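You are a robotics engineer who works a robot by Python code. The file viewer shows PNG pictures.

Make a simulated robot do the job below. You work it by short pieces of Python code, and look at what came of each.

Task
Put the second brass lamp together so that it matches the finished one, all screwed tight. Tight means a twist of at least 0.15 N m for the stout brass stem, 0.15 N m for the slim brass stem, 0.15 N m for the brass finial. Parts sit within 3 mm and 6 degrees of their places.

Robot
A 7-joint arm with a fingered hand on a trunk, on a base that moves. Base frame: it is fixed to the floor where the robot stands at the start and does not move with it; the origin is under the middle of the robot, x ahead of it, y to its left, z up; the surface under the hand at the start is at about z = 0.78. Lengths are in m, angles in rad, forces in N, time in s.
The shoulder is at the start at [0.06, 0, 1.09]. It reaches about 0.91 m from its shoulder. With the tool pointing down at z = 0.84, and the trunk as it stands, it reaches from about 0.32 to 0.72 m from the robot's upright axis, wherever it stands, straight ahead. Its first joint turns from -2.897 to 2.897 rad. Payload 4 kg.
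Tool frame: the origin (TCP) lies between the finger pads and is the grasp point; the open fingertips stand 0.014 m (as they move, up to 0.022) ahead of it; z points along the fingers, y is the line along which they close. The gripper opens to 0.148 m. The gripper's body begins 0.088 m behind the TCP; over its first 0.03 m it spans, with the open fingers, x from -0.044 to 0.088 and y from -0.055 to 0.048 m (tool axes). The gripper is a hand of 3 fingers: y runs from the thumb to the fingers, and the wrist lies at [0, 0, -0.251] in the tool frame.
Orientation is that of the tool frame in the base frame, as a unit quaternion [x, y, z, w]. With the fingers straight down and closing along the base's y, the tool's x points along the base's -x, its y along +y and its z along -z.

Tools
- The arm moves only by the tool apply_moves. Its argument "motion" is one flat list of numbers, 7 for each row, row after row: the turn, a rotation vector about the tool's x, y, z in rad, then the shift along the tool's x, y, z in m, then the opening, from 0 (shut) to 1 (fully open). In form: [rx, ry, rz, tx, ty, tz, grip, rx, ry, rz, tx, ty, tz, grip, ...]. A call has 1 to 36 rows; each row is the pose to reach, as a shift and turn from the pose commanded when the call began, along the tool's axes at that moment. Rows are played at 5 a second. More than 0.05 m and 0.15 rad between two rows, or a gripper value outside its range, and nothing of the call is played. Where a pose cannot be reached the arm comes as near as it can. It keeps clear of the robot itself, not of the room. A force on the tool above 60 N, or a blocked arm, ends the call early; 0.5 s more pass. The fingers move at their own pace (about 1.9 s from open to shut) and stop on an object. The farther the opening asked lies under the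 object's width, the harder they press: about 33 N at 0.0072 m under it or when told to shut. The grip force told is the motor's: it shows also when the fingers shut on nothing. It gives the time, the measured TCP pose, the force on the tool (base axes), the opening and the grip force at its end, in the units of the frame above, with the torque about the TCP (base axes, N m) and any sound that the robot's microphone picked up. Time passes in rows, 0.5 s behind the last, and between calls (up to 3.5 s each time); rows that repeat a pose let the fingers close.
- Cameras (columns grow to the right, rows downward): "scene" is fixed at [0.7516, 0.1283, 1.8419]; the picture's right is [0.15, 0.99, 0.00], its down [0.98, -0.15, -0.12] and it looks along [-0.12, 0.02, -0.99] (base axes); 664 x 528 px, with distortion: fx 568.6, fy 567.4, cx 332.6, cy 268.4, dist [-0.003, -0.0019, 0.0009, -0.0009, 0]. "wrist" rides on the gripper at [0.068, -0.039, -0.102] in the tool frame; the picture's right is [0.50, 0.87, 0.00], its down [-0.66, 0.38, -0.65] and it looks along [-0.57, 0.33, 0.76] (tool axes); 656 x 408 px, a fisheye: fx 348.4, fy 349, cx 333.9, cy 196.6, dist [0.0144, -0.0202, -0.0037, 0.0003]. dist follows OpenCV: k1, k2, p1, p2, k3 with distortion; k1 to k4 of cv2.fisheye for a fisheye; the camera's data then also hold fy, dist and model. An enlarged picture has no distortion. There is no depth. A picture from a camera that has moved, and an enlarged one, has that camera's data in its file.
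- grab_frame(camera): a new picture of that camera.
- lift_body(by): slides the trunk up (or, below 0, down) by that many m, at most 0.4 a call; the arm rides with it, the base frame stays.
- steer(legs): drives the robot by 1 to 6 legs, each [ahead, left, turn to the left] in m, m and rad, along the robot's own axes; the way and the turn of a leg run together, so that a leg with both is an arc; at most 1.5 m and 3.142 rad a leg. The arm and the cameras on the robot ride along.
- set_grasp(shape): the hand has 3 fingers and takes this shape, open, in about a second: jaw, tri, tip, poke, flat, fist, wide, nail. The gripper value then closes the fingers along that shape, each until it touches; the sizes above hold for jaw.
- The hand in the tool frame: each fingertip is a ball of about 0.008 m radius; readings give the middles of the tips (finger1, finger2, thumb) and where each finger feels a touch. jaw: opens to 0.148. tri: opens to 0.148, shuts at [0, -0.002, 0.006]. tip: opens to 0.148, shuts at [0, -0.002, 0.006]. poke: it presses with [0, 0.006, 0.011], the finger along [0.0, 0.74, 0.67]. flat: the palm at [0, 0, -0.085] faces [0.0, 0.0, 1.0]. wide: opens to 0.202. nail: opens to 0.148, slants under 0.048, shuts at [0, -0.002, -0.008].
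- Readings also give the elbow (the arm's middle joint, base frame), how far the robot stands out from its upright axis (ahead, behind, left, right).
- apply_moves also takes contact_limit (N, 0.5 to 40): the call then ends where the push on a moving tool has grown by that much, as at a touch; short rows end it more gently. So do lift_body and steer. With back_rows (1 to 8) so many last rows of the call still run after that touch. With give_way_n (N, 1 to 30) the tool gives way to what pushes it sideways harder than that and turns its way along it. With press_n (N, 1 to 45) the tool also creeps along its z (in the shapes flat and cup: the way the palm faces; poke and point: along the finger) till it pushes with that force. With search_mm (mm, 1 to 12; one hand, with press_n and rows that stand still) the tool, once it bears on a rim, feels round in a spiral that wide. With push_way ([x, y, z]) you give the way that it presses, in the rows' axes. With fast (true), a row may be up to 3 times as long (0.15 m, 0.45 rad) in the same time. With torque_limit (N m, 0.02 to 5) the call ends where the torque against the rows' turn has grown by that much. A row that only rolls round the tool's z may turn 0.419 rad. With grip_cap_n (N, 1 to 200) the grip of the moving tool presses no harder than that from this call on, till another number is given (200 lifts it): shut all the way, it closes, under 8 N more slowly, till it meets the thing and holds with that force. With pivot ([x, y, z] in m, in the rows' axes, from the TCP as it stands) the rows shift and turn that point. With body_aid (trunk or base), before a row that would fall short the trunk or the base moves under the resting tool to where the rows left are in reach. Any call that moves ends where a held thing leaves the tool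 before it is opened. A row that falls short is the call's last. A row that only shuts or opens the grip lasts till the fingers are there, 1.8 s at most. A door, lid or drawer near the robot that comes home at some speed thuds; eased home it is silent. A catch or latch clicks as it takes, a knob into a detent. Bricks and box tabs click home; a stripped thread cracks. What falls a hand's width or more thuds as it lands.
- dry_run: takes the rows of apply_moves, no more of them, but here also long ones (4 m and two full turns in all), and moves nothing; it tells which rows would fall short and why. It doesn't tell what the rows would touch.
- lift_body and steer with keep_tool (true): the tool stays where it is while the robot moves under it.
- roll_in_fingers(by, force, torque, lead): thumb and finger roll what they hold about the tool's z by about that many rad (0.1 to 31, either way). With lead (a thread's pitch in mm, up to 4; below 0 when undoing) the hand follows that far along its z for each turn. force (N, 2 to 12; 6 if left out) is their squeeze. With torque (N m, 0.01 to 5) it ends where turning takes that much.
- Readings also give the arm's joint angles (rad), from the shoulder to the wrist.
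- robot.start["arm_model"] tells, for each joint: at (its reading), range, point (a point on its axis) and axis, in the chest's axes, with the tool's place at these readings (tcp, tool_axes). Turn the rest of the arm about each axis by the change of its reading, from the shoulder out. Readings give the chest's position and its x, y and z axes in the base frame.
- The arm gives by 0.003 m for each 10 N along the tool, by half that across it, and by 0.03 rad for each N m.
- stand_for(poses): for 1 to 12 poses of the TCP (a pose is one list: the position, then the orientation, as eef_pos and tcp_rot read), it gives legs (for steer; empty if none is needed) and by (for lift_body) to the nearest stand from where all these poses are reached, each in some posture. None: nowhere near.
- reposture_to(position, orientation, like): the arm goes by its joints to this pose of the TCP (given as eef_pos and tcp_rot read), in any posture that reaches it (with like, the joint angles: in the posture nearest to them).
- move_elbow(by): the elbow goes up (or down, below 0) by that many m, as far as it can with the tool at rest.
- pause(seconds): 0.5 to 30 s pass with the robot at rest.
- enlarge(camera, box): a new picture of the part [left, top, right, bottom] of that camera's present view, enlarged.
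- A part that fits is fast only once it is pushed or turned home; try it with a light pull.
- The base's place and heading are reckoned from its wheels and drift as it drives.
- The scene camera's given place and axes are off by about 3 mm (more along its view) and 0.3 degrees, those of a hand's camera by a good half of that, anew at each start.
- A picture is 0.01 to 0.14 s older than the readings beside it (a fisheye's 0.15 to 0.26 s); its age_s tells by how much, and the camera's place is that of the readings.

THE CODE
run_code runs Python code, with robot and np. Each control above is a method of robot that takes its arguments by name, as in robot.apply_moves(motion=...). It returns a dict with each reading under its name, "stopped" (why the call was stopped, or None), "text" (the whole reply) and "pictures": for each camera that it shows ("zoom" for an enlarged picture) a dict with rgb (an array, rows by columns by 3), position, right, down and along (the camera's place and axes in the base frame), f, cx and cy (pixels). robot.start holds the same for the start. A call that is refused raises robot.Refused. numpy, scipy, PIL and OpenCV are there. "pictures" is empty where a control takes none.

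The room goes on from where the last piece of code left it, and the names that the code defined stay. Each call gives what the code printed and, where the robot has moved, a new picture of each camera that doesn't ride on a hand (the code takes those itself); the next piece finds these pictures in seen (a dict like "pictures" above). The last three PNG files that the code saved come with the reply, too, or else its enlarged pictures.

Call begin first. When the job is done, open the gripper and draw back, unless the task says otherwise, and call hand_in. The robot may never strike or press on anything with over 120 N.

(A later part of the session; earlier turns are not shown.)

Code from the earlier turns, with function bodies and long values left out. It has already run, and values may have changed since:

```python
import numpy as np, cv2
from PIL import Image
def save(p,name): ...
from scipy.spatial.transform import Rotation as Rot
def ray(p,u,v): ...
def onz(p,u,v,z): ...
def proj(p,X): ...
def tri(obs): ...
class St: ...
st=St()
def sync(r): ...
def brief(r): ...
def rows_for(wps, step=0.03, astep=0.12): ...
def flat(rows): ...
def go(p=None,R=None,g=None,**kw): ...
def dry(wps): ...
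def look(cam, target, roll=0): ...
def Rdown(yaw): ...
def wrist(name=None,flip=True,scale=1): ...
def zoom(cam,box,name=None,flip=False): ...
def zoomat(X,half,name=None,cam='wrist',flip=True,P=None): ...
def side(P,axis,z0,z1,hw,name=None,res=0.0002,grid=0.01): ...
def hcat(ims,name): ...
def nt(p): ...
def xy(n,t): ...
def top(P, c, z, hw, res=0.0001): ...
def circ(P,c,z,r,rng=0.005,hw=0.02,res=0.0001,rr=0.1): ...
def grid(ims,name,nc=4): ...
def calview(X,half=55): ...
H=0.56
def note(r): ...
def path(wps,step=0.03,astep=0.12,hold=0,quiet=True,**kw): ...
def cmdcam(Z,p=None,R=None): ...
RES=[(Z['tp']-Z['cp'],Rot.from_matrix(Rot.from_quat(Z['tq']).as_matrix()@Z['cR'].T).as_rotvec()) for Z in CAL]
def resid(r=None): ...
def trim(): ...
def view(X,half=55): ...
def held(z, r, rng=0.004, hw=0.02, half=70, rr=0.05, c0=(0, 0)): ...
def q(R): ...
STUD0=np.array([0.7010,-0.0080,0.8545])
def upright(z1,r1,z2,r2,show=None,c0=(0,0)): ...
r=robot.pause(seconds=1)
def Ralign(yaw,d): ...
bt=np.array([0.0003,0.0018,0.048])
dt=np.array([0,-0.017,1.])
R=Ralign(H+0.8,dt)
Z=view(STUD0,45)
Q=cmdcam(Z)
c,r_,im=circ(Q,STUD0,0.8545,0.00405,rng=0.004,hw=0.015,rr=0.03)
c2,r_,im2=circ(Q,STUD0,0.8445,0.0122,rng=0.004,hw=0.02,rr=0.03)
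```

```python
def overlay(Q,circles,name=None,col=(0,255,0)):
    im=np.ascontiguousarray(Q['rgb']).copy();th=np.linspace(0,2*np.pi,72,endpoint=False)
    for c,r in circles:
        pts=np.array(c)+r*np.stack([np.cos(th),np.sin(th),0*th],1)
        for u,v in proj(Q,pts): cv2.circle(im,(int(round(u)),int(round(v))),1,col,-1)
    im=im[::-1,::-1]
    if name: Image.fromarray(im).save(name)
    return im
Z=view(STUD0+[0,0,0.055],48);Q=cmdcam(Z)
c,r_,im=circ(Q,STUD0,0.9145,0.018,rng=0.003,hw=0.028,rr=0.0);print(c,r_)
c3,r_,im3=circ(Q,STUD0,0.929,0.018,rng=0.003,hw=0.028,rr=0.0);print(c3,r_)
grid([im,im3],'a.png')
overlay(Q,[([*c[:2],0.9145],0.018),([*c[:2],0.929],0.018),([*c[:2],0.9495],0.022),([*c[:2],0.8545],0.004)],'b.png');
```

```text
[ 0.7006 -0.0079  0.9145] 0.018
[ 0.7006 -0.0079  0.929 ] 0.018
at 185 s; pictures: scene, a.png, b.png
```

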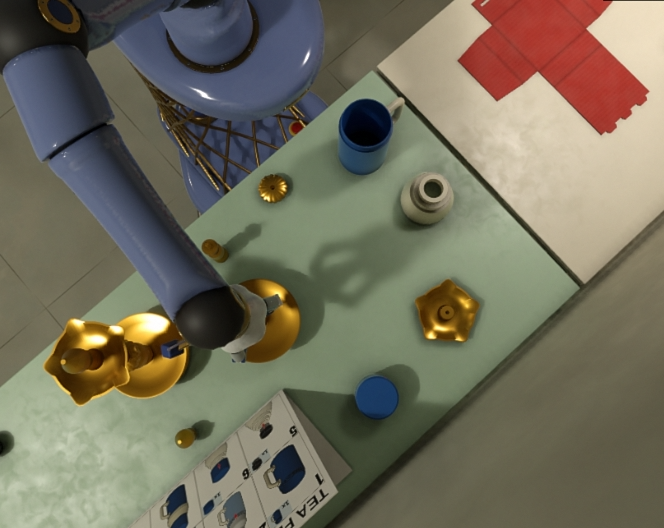

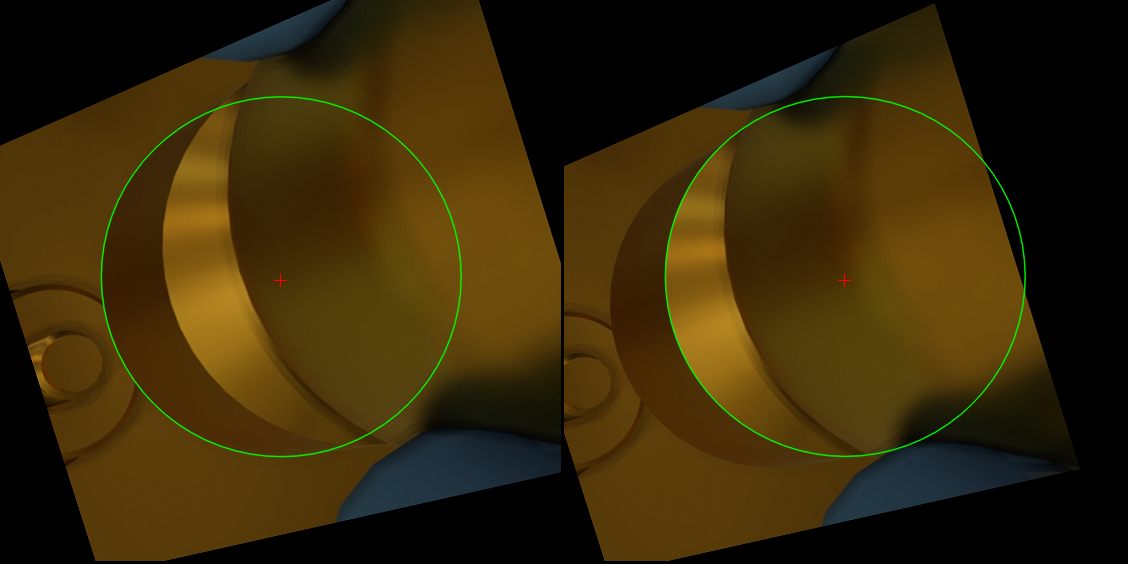

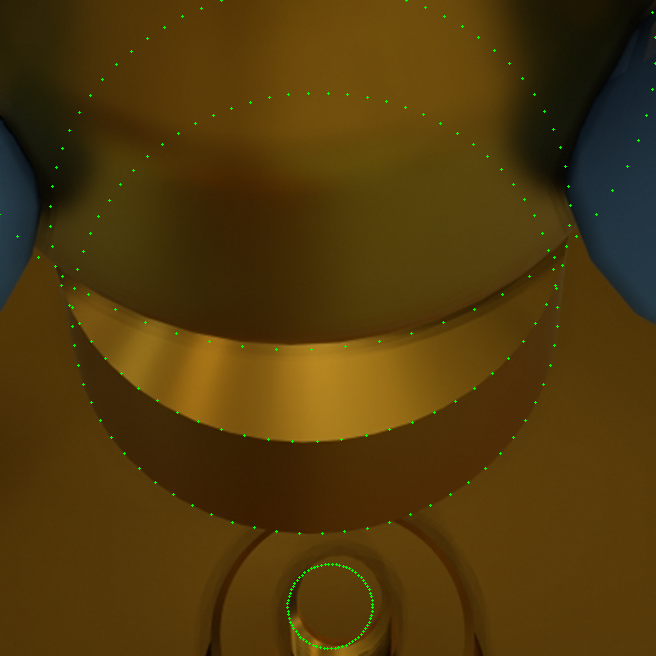

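```python
go(st.p+[0.0007,0.0005,-0.05],step=0.01,quiet=False)
pA=st.p.copy();RA=st.R.copy()
r=go([pA[0],pA[1],0.893],step=0.001,contact_limit=4,quiet=False)
r=robot.pause(seconds=1);note(r);print(r['mean force'],r['torque'],r['eef_pos'],r['touch'])
print(pA)
c=upright(-0.035,0.016,-0.065,0.003)
wrist('b.png',scale=2)
```

```text
time_s: 187.0 | stopped: None | eef_pos: [0.7044, -0.0087, 0.9113] | tcp_rot: [-0.628, 0.778, 0.005, -0.005] | force: [0.0, 0.9, -6.7] | torque: [-0.01, 0.02, 0.01] | grip_width: 0.0367 | grasp_force: 18.2 | joint angles: [1.15, 0.833, 0.864, 1.593, -0.695, 1.063, -2.459]
!! 190.3 stopped in row 14: the force on the tool changed by as much as was asked; the commanded pose now lies on the row's line, as far along as the tool got ["stopped in row 14: the force on the tool changed by as much as was asked; the commanded pose now lies on the row's line, as far along as the tool got"]
resync 0.007781793052713405
time_s: 190.3 | stopped: stopped in row 14: the force on the tool changed by as much as was asked; the commanded pose now lies on the row's line, as far along as the tool got | eef_pos: [0.7036, -0.0097, 0.9005] | tcp_rot: [-0.628, 0.778, 0.005, -0.004] | force: [1.8, -0.7, -8.2] | torque: [0.01, -0.07, -0.01] | grip_width: 0.0366 | grasp_force: 17.9 | joint angles: [1.161, 0.86, 0.876, 1.6, -0.731, 1.052, -2.436]
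[1.4, -0.6, -7.65] [0.0, -0.09, 0.0] [0.7036, -0.0097, 0.9005] [[0.0189, 0.013, 0.0049], [-0.0198, 0.0129, 0.0061], [0.0002, -0.0175, 0.0069]]
[ 0.7043 -0.0078  0.9125]
raw [ 0.001   0.0025 -0.035 ] 0.015799999999999995 [ 0.0015  0.0026 -0.065 ] 0.0029000000000000007 -> dz 0.0004 [ 0.0006  0.0027 -0.0346] [ 0.0008  0.003  -0.0646] r 0.01589
at 192 s; pictures: scene, b.png
```

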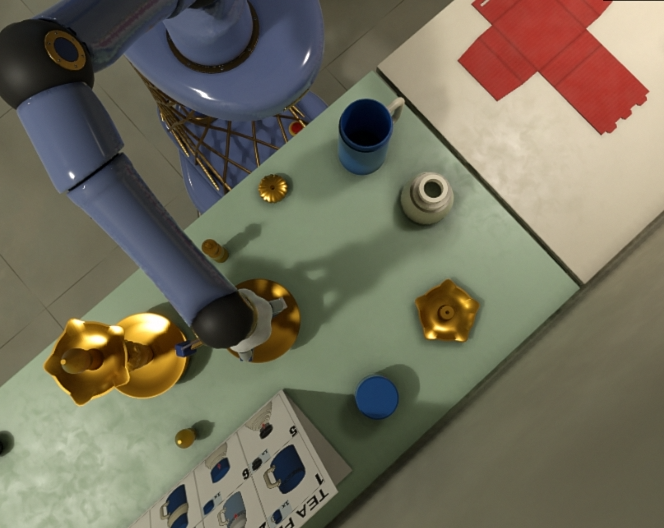

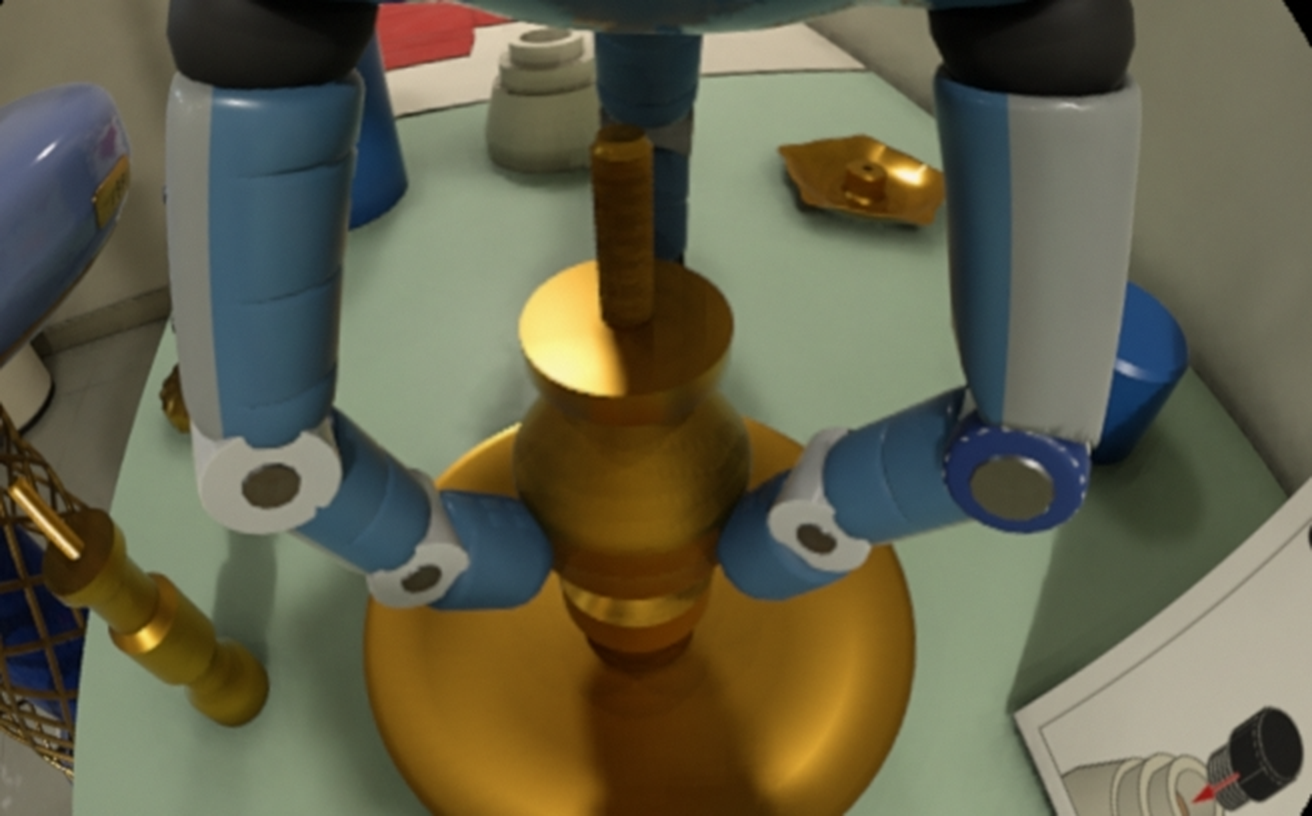

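```python
st.p[:2]=pA[:2];st.R=RA.copy()
AX=np.array([0.7013,-0.0075])
def turn(ang,lead,ax=None,per=0.14,dz=0,**kw):
    # clockwise from above about the vertical through ax
    ax=AX if ax is None else ax
    n=int(np.ceil(abs(ang)/per));c=np.array([ax[0],ax[1],0]);wps=[]
    for i in range(1,n+1):
        a=ang*i/n;M=Rot.from_euler('z',-a).as_matrix()
        wps.append((c+M@(st.p-c)-[0,0,lead*a/2/np.pi+dz*i/n],M@st.R,None))
    return path(wps,astep=0.149,**kw)
def fr(t=0.6):
    r=robot.pause(seconds=t);note(r);print('t',r['time_s'],'F',r['mean force'],'T',r['torque'],'pos',r['eef_pos'],'cmdz %.4f'%st.p[2],'j7',r['joint angles'][6],'grip',r['grasp_force'],r['grip_width']);return r
go(st.p+[0,0,-0.002],step=0.001);fr()
for k in range(4):
    r=turn(1.2,0.0015,torque_limit=0.15);fr()
    if r['stopped']:break
c=upright(-0.035,0.016,-0.065,0.003)
wrist('b.png',scale=2)
```

```text
t 193.5 F [-1.33, -2.39, -3.06] T [-0.03, -0.09, 0.02] pos [0.7038, -0.0096, 0.9002] cmdz 0.8985 j7 -2.436 grip 18.0 0.0366
t 196.3 F [-2.0, -0.93, -2.38] T [-0.08, -0.09, 0.01] pos [0.7003, -0.0107, 0.8993] cmdz 0.8982 j7 -1.414 grip 18.1 0.0366
t 199.0 F [-1.82, 1.34, -5.32] T [-0.04, 0.08, 0.02] pos [0.6974, -0.0089, 0.8994] cmdz 0.8979 j7 -0.361 grip 18.0 0.0366
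t 201.8 F [-2.7, 1.46, -3.17] T [0.03, 0.06, 0.02] pos [0.6983, -0.0053, 0.8995] cmdz 0.8976 j7 0.679 grip 17.7 0.0374
t 204.5 F [0.15, 3.01, -2.86] T [0.03, 0.01, 0.04] pos [0.701, -0.0049, 0.8995] cmdz 0.8974 j7 1.719 grip 18.0 0.0379
raw [ 0.0008  0.0021 -0.035 ] 0.015799999999999995 [ 0.0011  0.0023 -0.065 ] 0.0029000000000000007 -> dz 0.0001 [ 0.0008  0.0021 -0.0349] [ 0.0009  0.0024 -0.0649] r 0.01581
at 205 s; pictures: scene, b.png
```

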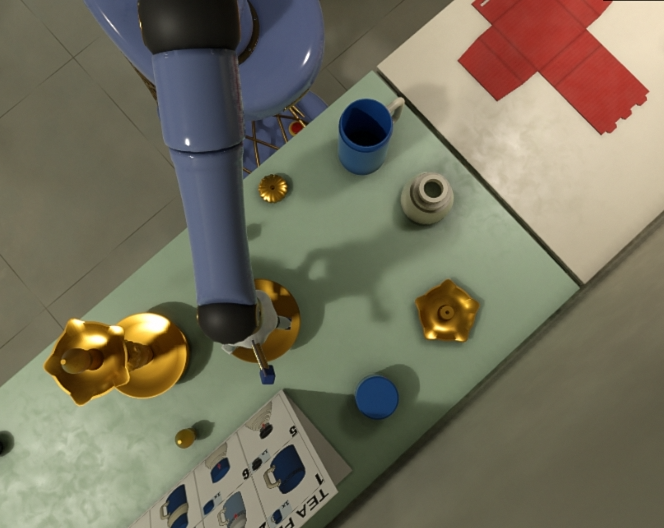

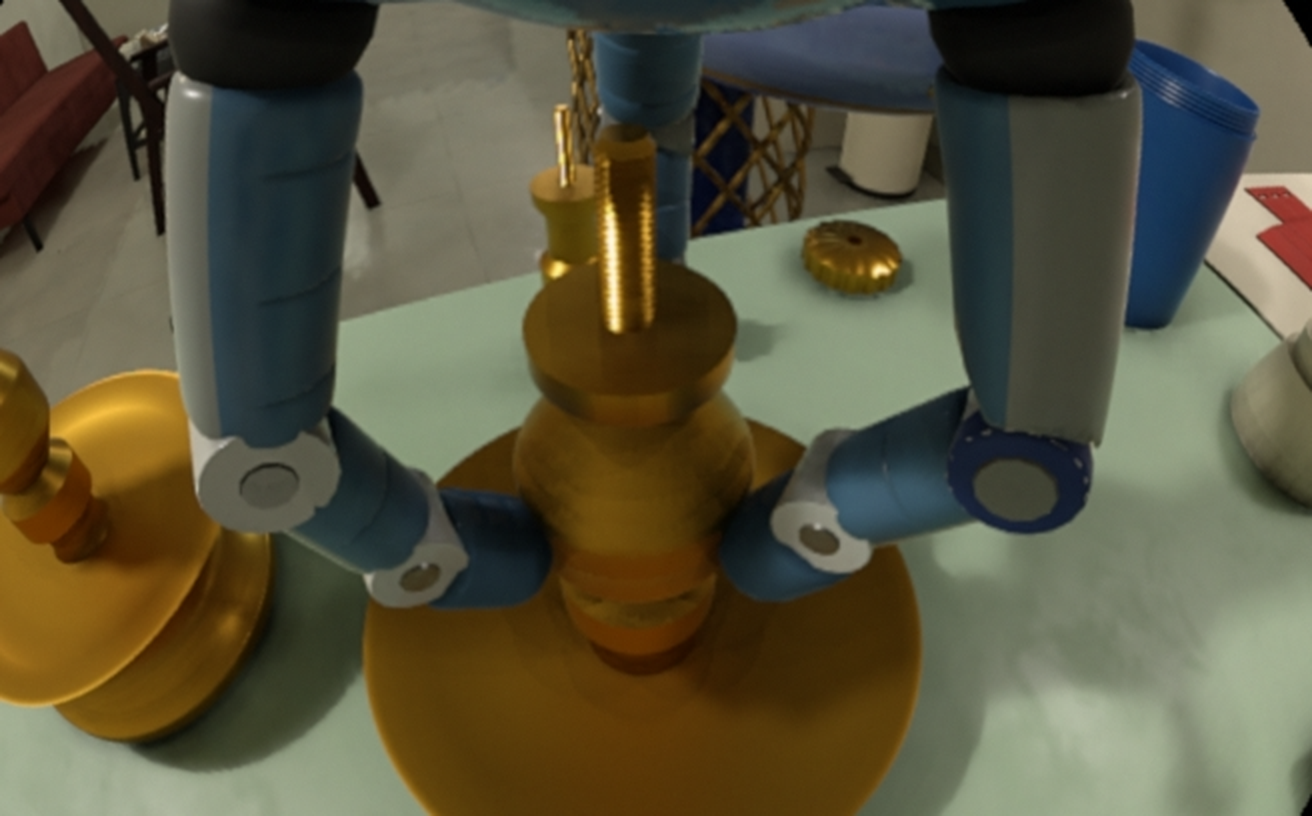

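```python
r=turn(1.1,0.0015,torque_limit=0.15);fr()
go(st.p+[0,0,0.003],step=0.001,hold=1);fr()
go(st.p+[0,0,-0.002],step=0.001,hold=1);fr()
go(g=0.38,hold=2);fr()
c=upright(-0.035,0.016,-0.065,0.003,'a.png');print(st.p+st.R@c)
wrist('b.png',scale=2)
```

```text
t 208.1 F [-0.1, 3.0, -4.45] T [0.06, -0.05, -0.01] pos [0.7041, -0.008, 0.8987] cmdz 0.8971 j7 2.663 grip 18.3 0.0379
t 209.5 F [1.39, -0.12, -10.4] T [0.08, -0.04, 0.01] pos [0.7041, -0.0078, 0.8992] cmdz 0.9001 j7 2.663 grip 17.6 0.0373
t 210.8 F [1.87, 1.97, -5.86] T [0.02, -0.03, 0.0] pos [0.704, -0.008, 0.899] cmdz 0.8981 j7 2.66 grip 17.9 0.0373
t 213.0 F [0.12, 0.04, 0.12] T [-0.03, 0.0, 0.05] pos [0.7035, -0.0087, 0.9] cmdz 0.8981 j7 2.662 grip 0.0 0.0575
raw [ 0.0003  0.0009 -0.035 ] 0.015849999999999996 [ 0.0007  0.0013 -0.065 ] 0.0029000000000000007 -> dz 0.0001 [ 0.0002  0.001  -0.0349] [ 0.0005  0.0015 -0.0649] r 0.01588
[ 0.7038 -0.0069  0.933 ]
at 214 s; pictures: scene, a.png, b.png
```

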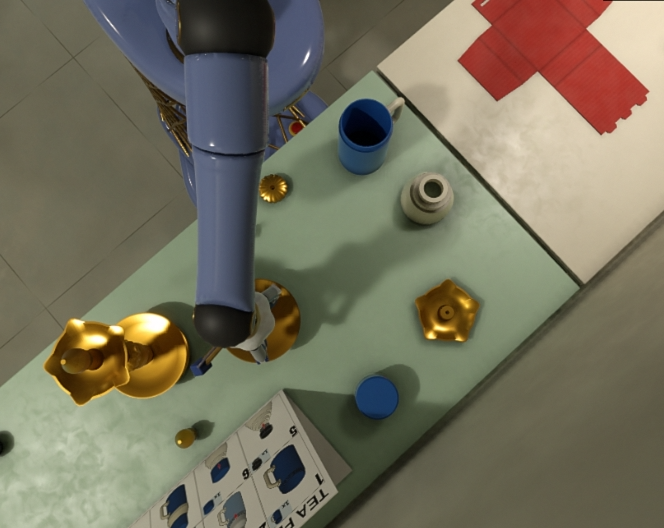

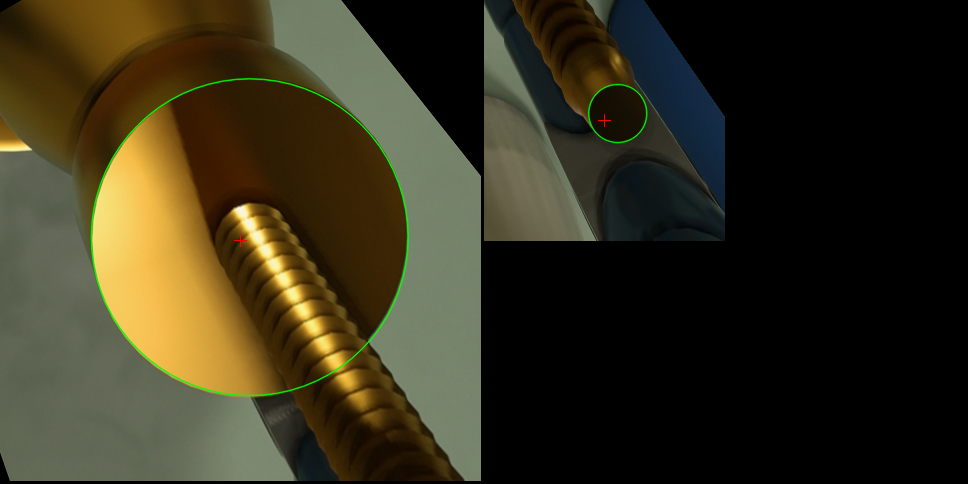

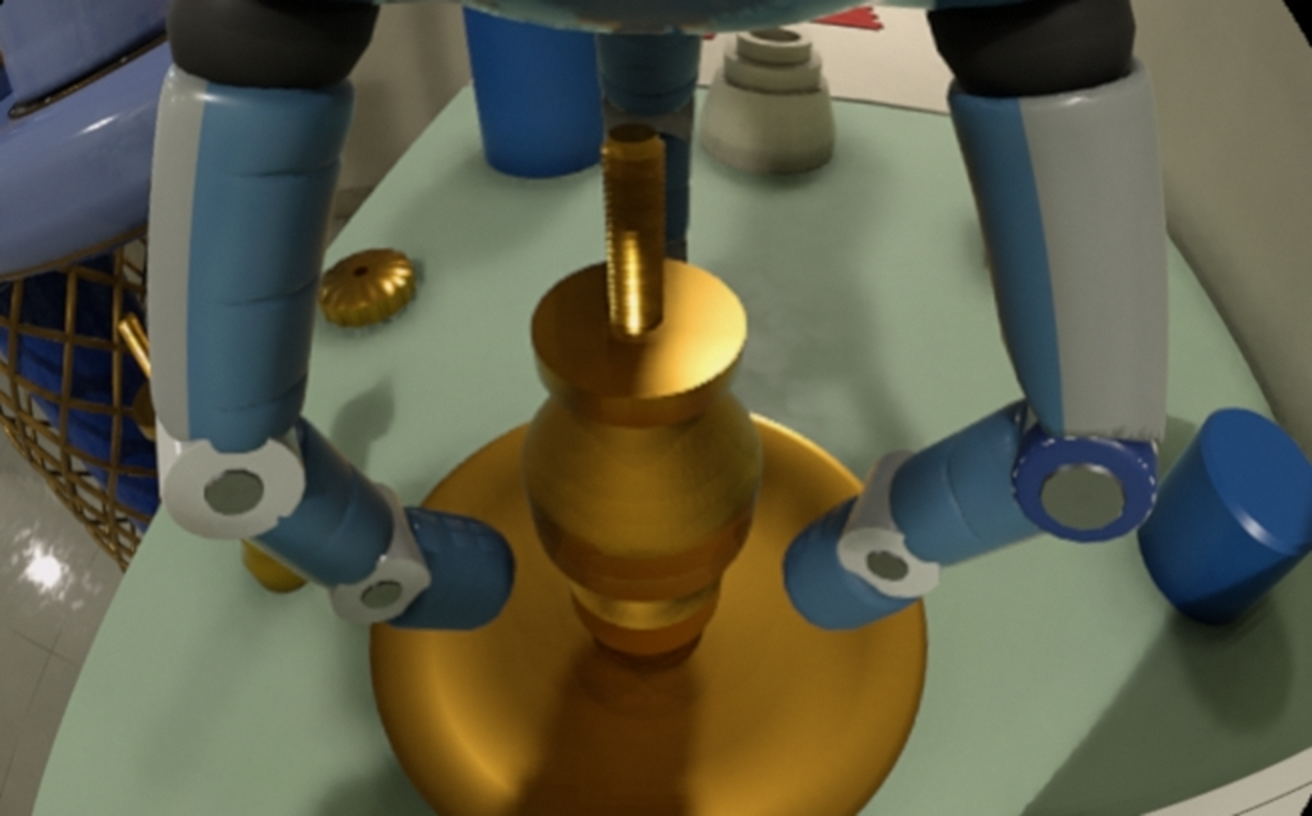

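```python
def yaw_of(R): return np.arctan2(-R[1,0],-R[0,0])
def sweep(y0,ys,z,z1,r1,z2,r2,g=None):
    out=[];y=y0
    for y1 in ys:
        n=int(np.ceil(max(abs(y1-y),1e-3)/0.14))
        path([([AX[0],AX[1],z],Rdown(y+(y1-y)*i/n),g) for i in range(1,n+1)],astep=0.149);y=y1
        c=upright(z1,r1,z2,r2);w=st.p+st.R@c;out.append(w);print('yaw',round(y1,2),'world',w,'j7',st.last['joint angles'][6],'read',st.last['eef_pos'])
    print('mean',np.mean(out,0));return np.array(out)
y0=H+0.8-5.9
o=sweep(y0,[y0,y0+2.0,y0+4.0,y0+5.9],0.898,-0.035,0.016,-0.065,0.003)
```

```text
raw [ 0.0009 -0.0034 -0.035 ] 0.0157 [ 0.0018 -0.004  -0.065 ] 0.0028500000000000005 -> dz 0.0012 [-0.0003 -0.0028 -0.0338] [-0.0003 -0.0028 -0.0638] r 0.01597
yaw -4.54 world [ 0.704  -0.0068  0.9318] j7 2.648 read [0.6989, -0.0095, 0.9]
raw [ 0.0023 -0.0015 -0.035 ] 0.015799999999999995 [ 0.0028 -0.0019 -0.065 ] 0.0028500000000000005 -> dz 0.0007 [ 0.0016 -0.0011 -0.0343] [ 0.0016 -0.0012 -0.0643] r 0.01596
yaw -2.54 world [ 0.702  -0.0056  0.9323] j7 0.942 read [0.6995, -0.0073, 0.8993]
raw [ 0.0003 -0.0011 -0.035 ] 0.016099999999999996 [-0.0003 -0.0009 -0.065 ] 0.003000000000000001 -> dz -0.0007 [ 0.001  -0.0015 -0.0357] [ 0.001  -0.0016 -0.0657] r 0.01594
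yaw -0.54 world [ 0.6997 -0.0083  0.9337] j7 -0.773 read [0.7018, -0.0075, 0.8967]
raw [ 0.0002 -0.0009 -0.035 ] 0.016099999999999996 [-0.0001 -0.0008 -0.065 ] 0.002950000000000001 -> dz -0.0003 [ 0.0005 -0.001  -0.0353] [ 0.0005 -0.0011 -0.0653] r 0.01602
yaw 1.36 world [ 0.7022 -0.0082  0.9333] j7 -2.435 read [0.7017, -0.0076, 0.897]
mean [ 0.702  -0.0072  0.9328]
at 229 s; pictures: scene, 384_zoom.png, 388_zoom.png, 391_zoom.png
```

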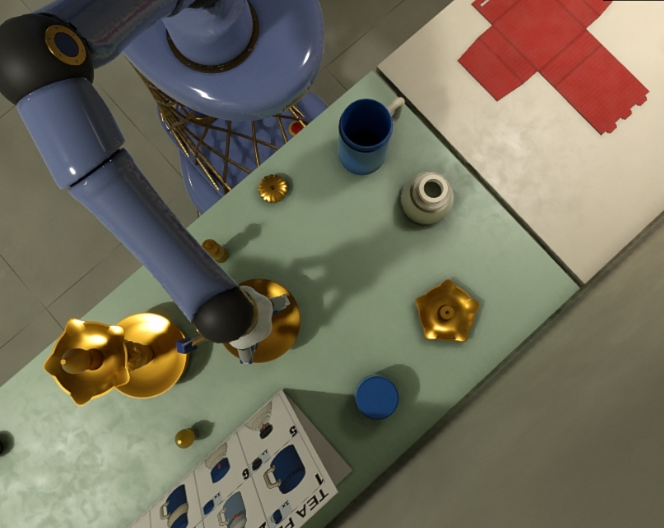

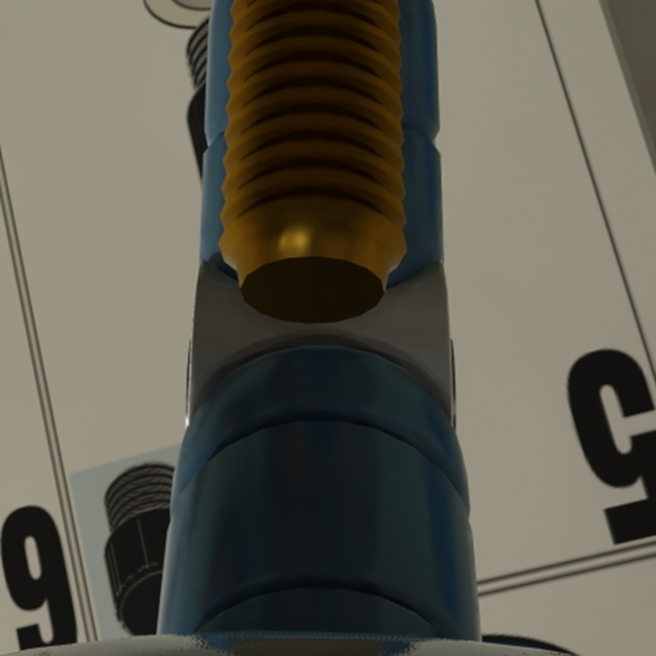

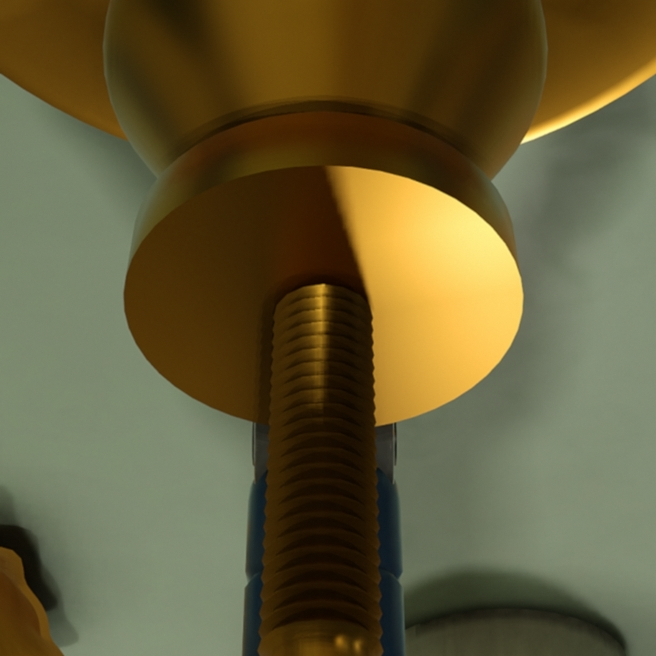

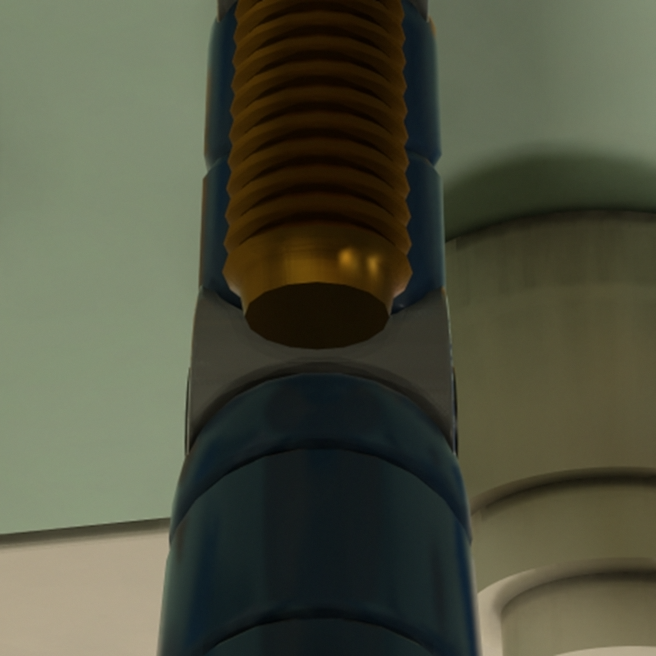

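```python
AX=np.array([0.7018,-0.0075])
YS=H+0.8
def back(z,off,g,ys=None,y=None):
    # open hand turns back to the start yaw
    ys=YS if ys is None else ys
    y=st.yaw if y is None else y
    n=int(np.ceil(max(abs(ys-y),1e-3)/0.4));p=st.p.copy()
    m=[]
    if abs(ys-y)>0.01:
        for i in range(1,n+1): m+=[0,0,-(ys-y)*i/n,0,0,0,g]
        r=robot.apply_moves(motion=[float(x) for x in m]);note(r);st.g=g
        st.R=st.R@Rot.from_rotvec([0,0,-(ys-y)]).as_matrix()
        if r['stopped']: sync(r); raise RuntimeError(r['text'])
    st.yaw=ys;R=Rdown(ys)
    go(np.array([AX[0],AX[1],z])-R@np.array([off[0],off[1],0]),R,g)
def stroke(ang,lead,cap,gopen,per=0.14,lim=0.1,release=True):
    go(g=0.0,hold=2,grip_cap_n=cap);fr(0.5)
    done=0;r=None
    while done<ang-1e-6:
        a=min(ang-done,per*36-1e-4);y0=st.yaw;R0_=st.R.copy();p0=st.p.copy()
        r=turn(a,lead,per=per,torque_limit=lim)
        if r['stopped']:
            d=-Rot.from_matrix(st.R@R0_.T).as_rotvec()[2]
            d=(d+0.3)%(2*np.pi)-0.3;st.yaw=y0-d;done+=d;break
        st.yaw=y0-a;done+=a
    print('turned',round(done,2));fr(0.5)
    if release and not r['stopped']: go(g=gopen,hold=1)
    return r,done
st.yaw=YS;z=0.8975
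for k in range(2):
    back(z,(0,0.0015),0.38)
    c=upright(-0.035,0.016,-0.065,0.003);print('top',st.p+st.R@c)
    r,d=stroke(5.6,0.0015,8,0.38);z-=0.0015*d/2/np.pi
    if r['stopped']:break
if not r['stopped']:
    back(z,(0,0.0015),0.38)
    c=upright(-0.035,0.016,-0.065,0.003);print('top',st.p+st.R@c)
wrist('b.png',scale=2)
```

```text
raw [ 0.0006  0.0007 -0.035 ] 0.015999999999999993 [ 0.0005  0.0008 -0.065 ] 0.002950000000000001 -> dz -0.0001 [ 0.0007  0.0006 -0.0351] [ 0.0007  0.0006 -0.0651] r 0.01597
top [ 0.7025 -0.0084  0.9326]
t 232.8 F [-0.74, 0.26, 0.05] T [0.01, 0.09, 0.04] pos [0.7015, -0.0084, 0.8998] cmdz 0.8975 j7 -2.438 grip 7.9 0.0402
turned 5.6
t 242.4 F [0.37, 3.24, 0.31] T [0.03, 0.02, 0.03] pos [0.703, -0.0069, 0.8982] cmdz 0.8962 j7 2.382 grip 7.8 0.0404
raw [-0.0002  0.0003 -0.035 ] 0.016099999999999996 [-0.0005  0.0004 -0.065 ] 0.003000000000000001 -> dz -0.0003 [ 0.0001  0.0001 -0.0353] [ 0.0001  0.     -0.0653] r 0.01602
top [ 0.7032 -0.0079  0.9315]
t 250.7 F [0.68, 0.6, 0.35] T [-0.02, -0.01, -0.06] pos [0.7004, -0.0086, 0.8963] cmdz 0.8962 j7 -2.421 grip 5.9 0.0381
turned 5.6
t 260.6 F [-0.42, -0.18, 0.08] T [0.01, 0.01, 0.01] pos [0.702, -0.0072, 0.8956] cmdz 0.8948 j7 2.381 grip 5.9 0.0373
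raw [ 0.0005  0.0014 -0.035 ] 0.016149999999999994 [-0.0001  0.0018 -0.065 ] 0.003000000000000001 -> dz -0.0007 [ 0.0012  0.001  -0.0357] [ 0.0012  0.001  -0.0657] r 0.01598
top [ 0.7021 -0.0088  0.9305]
at 267 s; pictures: scene, b.png
```

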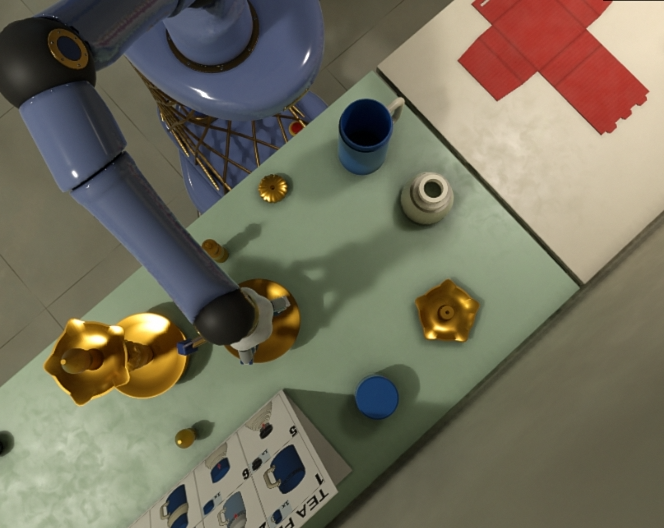

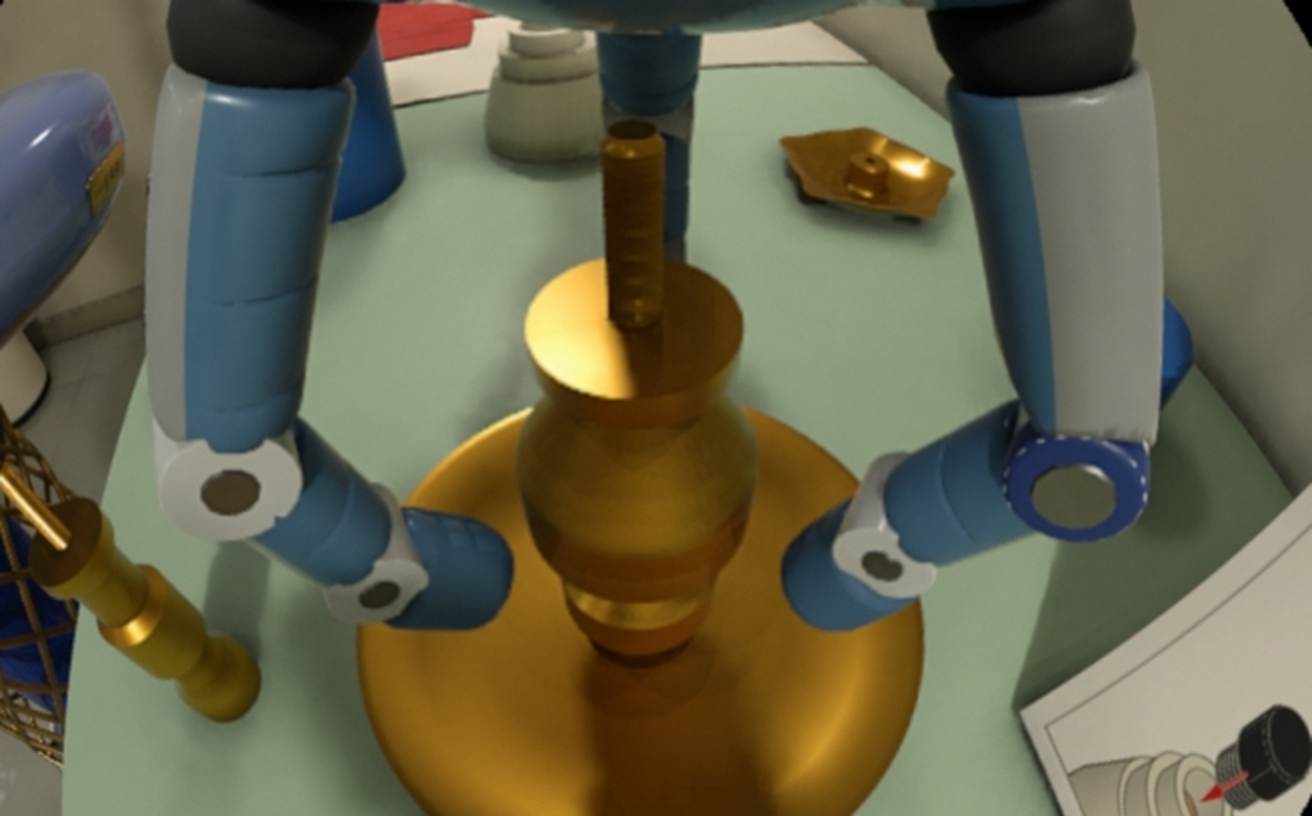

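```python
AX=np.array([0.7020,-0.0078])
for k in range(3):
    r,d=stroke(5.6,0.0015,8,0.38,per=0.08,lim=0.1);z-=0.0015*d/2/np.pi
    if r['stopped']:break
    back(z,(0,0.0015),0.38)
    c=upright(-0.035,0.016,-0.065,0.003);print('top',st.p+st.R@c)
wrist('b.png',scale=2)
```

```text
t 269.8 F [-0.59, -0.67, 0.08] T [0.0, 0.02, -0.01] pos [0.702, -0.0078, 0.8951] cmdz 0.8948 j7 -2.433 grip 8.4 0.0387
turned 5.6
t 285.2 F [-2.01, 0.69, 0.45] T [0.02, 0.01, 0.04] pos [0.7035, -0.0079, 0.8934] cmdz 0.8935 j7 2.388 grip 8.2 0.0392
raw [ 0.001   0.0005 -0.035 ] 0.015849999999999996 [ 0.0018  0.     -0.065 ] 0.0029000000000000007 -> dz 0.001 [-0.      0.0011 -0.034 ] [-0.     0.001 -0.064] r 0.01609
top [ 0.7024 -0.0079  0.9275]
t 293.6 F [-0.66, 0.02, -0.09] T [0.02, 0.02, 0.05] pos [0.7022, -0.0092, 0.8946] cmdz 0.8935 j7 -2.429 grip 8.5 0.04
!! 303.2 stopped in row 7: the torque grew by the amount asked; the commanded pose is now the measured one ['stopped in row 7: the torque grew by the amount asked; the commanded pose is now the measured one']
resync 0.005093027803214183
time_s: 303.2 | stopped: stopped in row 7: the torque grew by the amount asked; the commanded pose is now the measured one | eef_pos: [0.6992, -0.0075, 0.8951] | tcp_rot: [0.84, 0.543, -0.001, -0.003] | force: [-0.7, 0.5, 0.3] | torque: [-0.02, 0.02, 0.09] | grip_width: 0.0381 | grasp_force: 8.5 | joint angles: [0.649, 0.665, 0.094, 1.632, -0.072, 0.85, 0.456]
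turned 3.35
t 303.7 F [-0.66, 1.06, 1.05] T [0.03, 0.03, 0.1] pos [0.6992, -0.0075, 0.895] cmdz 0.8951 j7 0.456 grip 8.2 0.0382
at 304 s; pictures: scene, b.png
```

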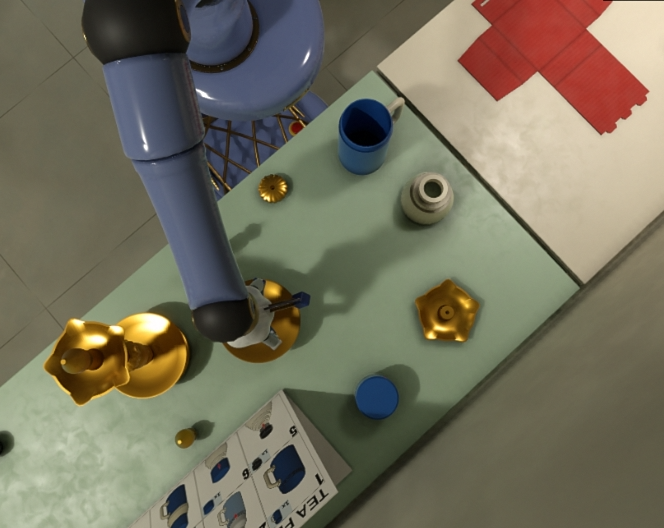

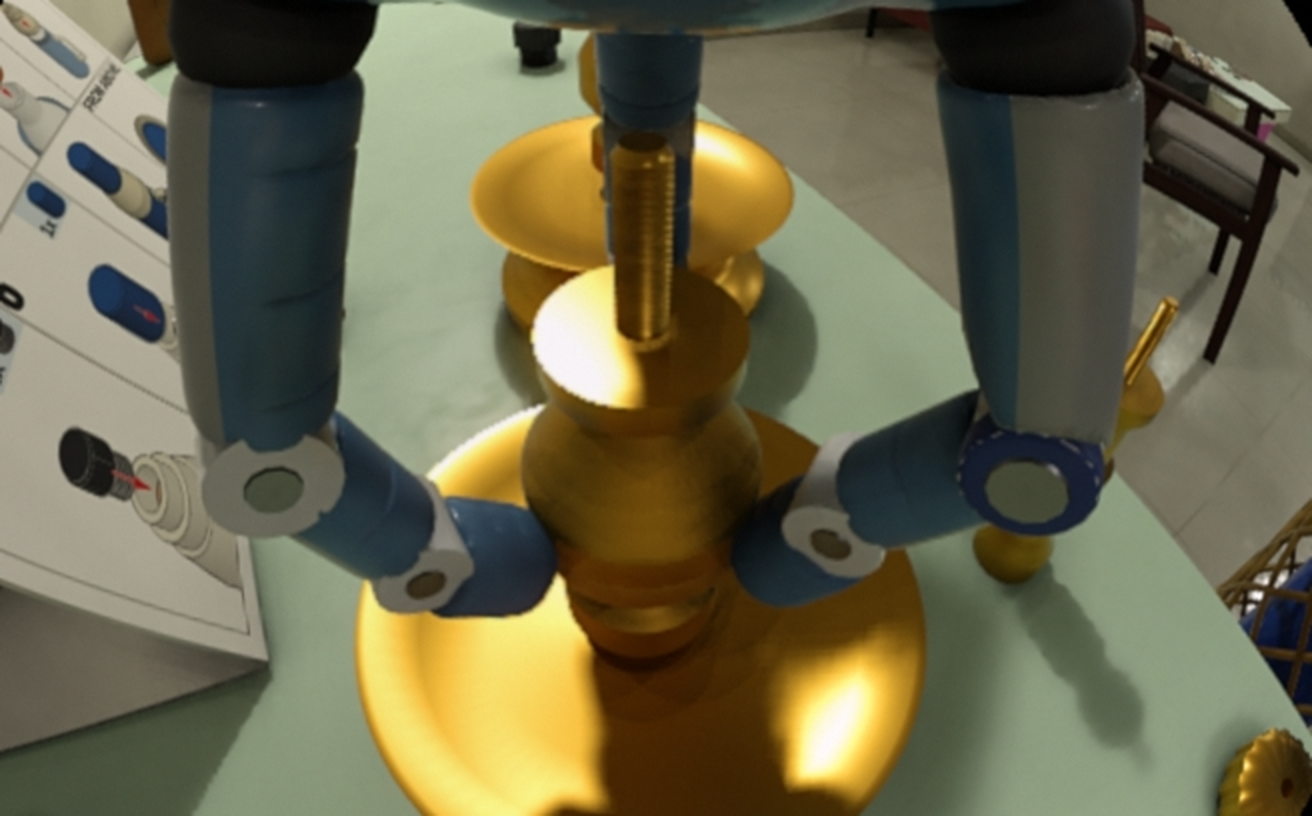

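```python
def tq(n=5):
    T=[];F=[]
    for i in range(n):
        r=robot.pause(seconds=0.5);note(r);T.append(r['torque']);F.append(r['mean force'])
    return np.mean(T,0),np.mean(F,0),r
def roll(a,n=2,dz=0,**kw):
    m=[]
    for i in range(1,n+1): m+=[0,0,a*i/n,0,0,dz*i/n,st.g]
    r=robot.apply_moves(motion=[float(x) for x in m],**kw);note(r)
    if r['stopped']: sync(r)
    else:
        st.p=st.p+st.R@np.array([0,0,dz]);st.R=st.R@Rot.from_rotvec([0,0,a]).as_matrix();st.yaw-=a
    return r
go(g=0.0,hold=3,grip_cap_n=20)
roll(0,dz=0.001)
T,F,r=tq();print(T,F,r['grasp_force'],r['touch'])
tot=0
for k in range(12):
    r=roll(0.03);tot+=0.03
    T,F,r=tq(4);print(round(tot,2),T,F,r['grasp_force'],r['joint angles'][6],r['touch'])
    if T[2]>0.25:break
wrist('b.png',scale=2)
```

```text
[ 0.    -0.018  0.116] [-1.032  2.586  2.044] 20.2 [[0.0196, 0.0111, 0.0054], [-0.0188, 0.0119, 0.0069], [-0.0001, -0.0197, 0.005]]
0.03 [-0.02    0.0125  0.1825] [-1.0025  0.7025  2.905 ] 20.1 0.48 [[0.0205, 0.0112, 0.0053], [-0.0193, 0.0116, 0.0065], [-0.0004, -0.0201, 0.0055]]
0.06 [-0.0025  0.03    0.1875] [-0.43    3.365   2.7925] 20.2 0.504 [[0.019, 0.0112, 0.0048], [-0.019, 0.0122, 0.0062], [0.0001, -0.0197, 0.0051]]
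0.09 [-0.01   -0.04    0.2025] [-0.2925  3.6     0.9725] 19.7 0.531 [[0.0207, 0.0115, 0.0053], [-0.0194, 0.0118, 0.0069], [-0.0002, -0.0191, 0.0048]]
0.12 [0.    0.005 0.23 ] [-0.3575  2.115   2.905 ] 19.8 0.557 [[0.0196, 0.0113, 0.0057], [-0.0198, 0.0115, 0.0059], [0.0006, -0.0198, 0.0047]]
0.15 [-0.0125  0.0275  0.24  ] [-0.57   -0.1975  2.7675] 19.9 0.585 [[0.02, 0.0109, 0.0049], [-0.0191, 0.0115, 0.0058], [-0.0002, -0.0199, 0.0043]]
0.18 [0.02 0.01 0.23] [-0.3975  2.6875  2.9925] 19.5 0.606 [[0.0199, 0.0107, 0.0052], [-0.0189, 0.0124, 0.0056], [0.0001, -0.0203, 0.0054]]
0.21 [0.0125 0.04   0.2475] [-2.3525  3.6425  3.0975] 20.6 0.627 [[0.0206, 0.0104, 0.0054], [-0.0193, 0.0105, 0.0058], [0.0004, -0.0199, 0.0053]]
0.24 [-0.0075 -0.      0.25  ] [-0.2725  3.0775  2.82  ] 19.9 0.654 [[0.0202, 0.0102, 0.0036], [-0.0192, 0.0112, 0.0053], [-0.0002, -0.0203, 0.0048]]
0.27 [-0.01 -0.03  0.26] [-0.15    2.3475  2.805 ] 19.7 0.681 [[0.0193, 0.0095, 0.0044], [-0.0187, 0.0109, 0.0049], [0.0, -0.0199, 0.0053]]
at 335 s; pictures: scene, b.png
```

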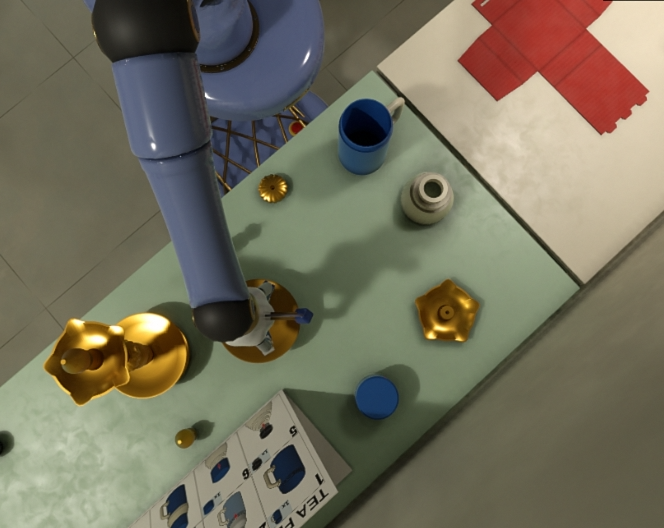

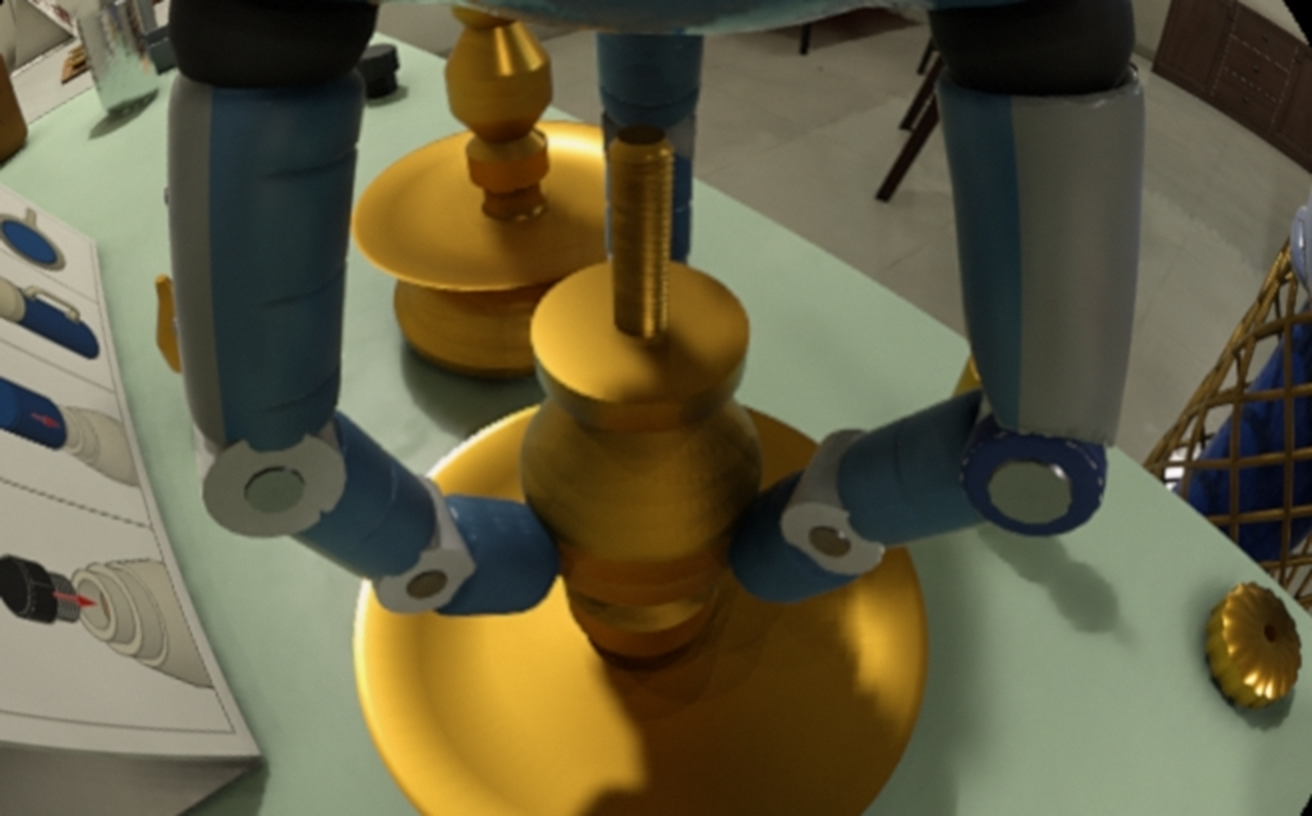

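```python
go(g=0.42,hold=2);T,F,r=tq(4);print('free',T,F)
go(st.p+[0,0,0.10],step=0.02)
RES.clear();resid()
VT=[]
C=np.array([AX[0],AX[1],0.9585])
for y in [-2.43,-0.9]:
    go([AX[0],AX[1],0.995],Rdown(y),astep=0.14);VT.append(view(C+[0,0,-0.012],70))
ims=[]
for Z in VT:
    Q=cmdcam(Z)
    c,r_,im=circ(Q,C,0.9285,0.016,rng=0.005,hw=0.03,res=0.0002,rr=0.03);ims.append(im);print(c,r_,onz(Z,*proj(Q,c)[0],0.9285))
    c,r_,im=circ(Q,c,0.9585,0.003,rng=0.003,hw=0.012,rr=0.08);ims.append(im);print('  ',c,r_,onz(Z,*proj(Q,c)[0],0.9585))
grid(ims,'a.png')
K=np.array([0.457,0.051,0.798])
dry([([0.6,0.08,0.995],Rdown(-1.7),None),([K[0],K[1],0.95],Rdown(-2.43),None),([K[0],K[1],0.7965],None,0.5)])
```

```text
free [ 0.     -0.0025 -0.0025] [-0.06   -0.0425 -0.15  ]
[ 0.6997 -0.0075  0.9285] 0.016319999999999994 [ 0.7017 -0.0076  0.9285]
   [ 0.6996 -0.0077  0.9585] 0.003060000000000001 [ 0.7016 -0.0077  0.9585]
[ 0.7003 -0.0084  0.9285] 0.016219999999999995 [ 0.6992 -0.0097  0.9285]
   [ 0.7007 -0.0085  0.9585] 0.003060000000000001 [ 0.6994 -0.0098  0.9585]
every row is in reach
fingertips at the last pose, as now bent (base frame): [[0.496, 0.06, 0.789], [0.445, 0.015, 0.788], [0.433, 0.081, 0.789]]
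at 344 s; pictures: scene, a.png
```

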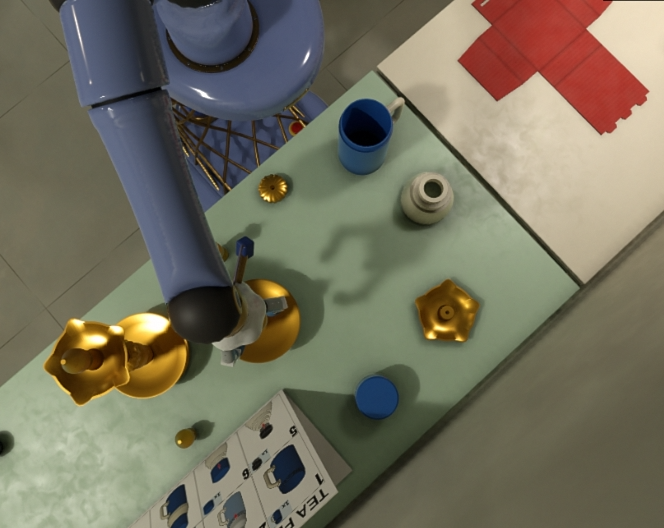

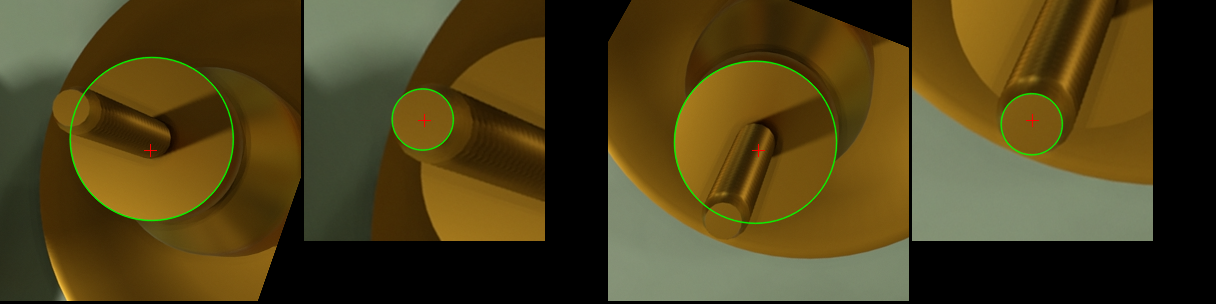

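```python
STUD1=np.array([0.7003,-0.0080,0.9585])
path([([0.6,0.08,0.995],Rdown(-1.7),None),([K[0],K[1],0.95],Rdown(-2.43),0.55),([K[0],K[1],0.84],None,None)],quiet=False)
Z=view(K+[0,0,-0.005],80);Q=cmdcam(Z)
c,r_,im=circ(Q,K,0.798,0.0045,rng=0.006,hw=0.035,rr=0.12);print(c,r_)
grid([im],'a.png');wrist('b.png',scale=2)
```

```text
time_s: 348.3 | stopped: None | eef_pos: [0.4578, 0.0511, 0.839] | tcp_rot: [0.938, 0.346, 0.001, 0.0] | force: [-1.0, 0.6, -0.2] | torque: [-0.05, -0.02, 0.03] | grip_width: 0.0805 | grasp_force: 0.2 | joint angles: [0.438, 0.349, 0.068, 2.545, -0.089, 0.248, 1.136]
[0.4554 0.0507 0.798 ] 0.004609999999999996
at 349 s; pictures: scene, a.png, b.png
```

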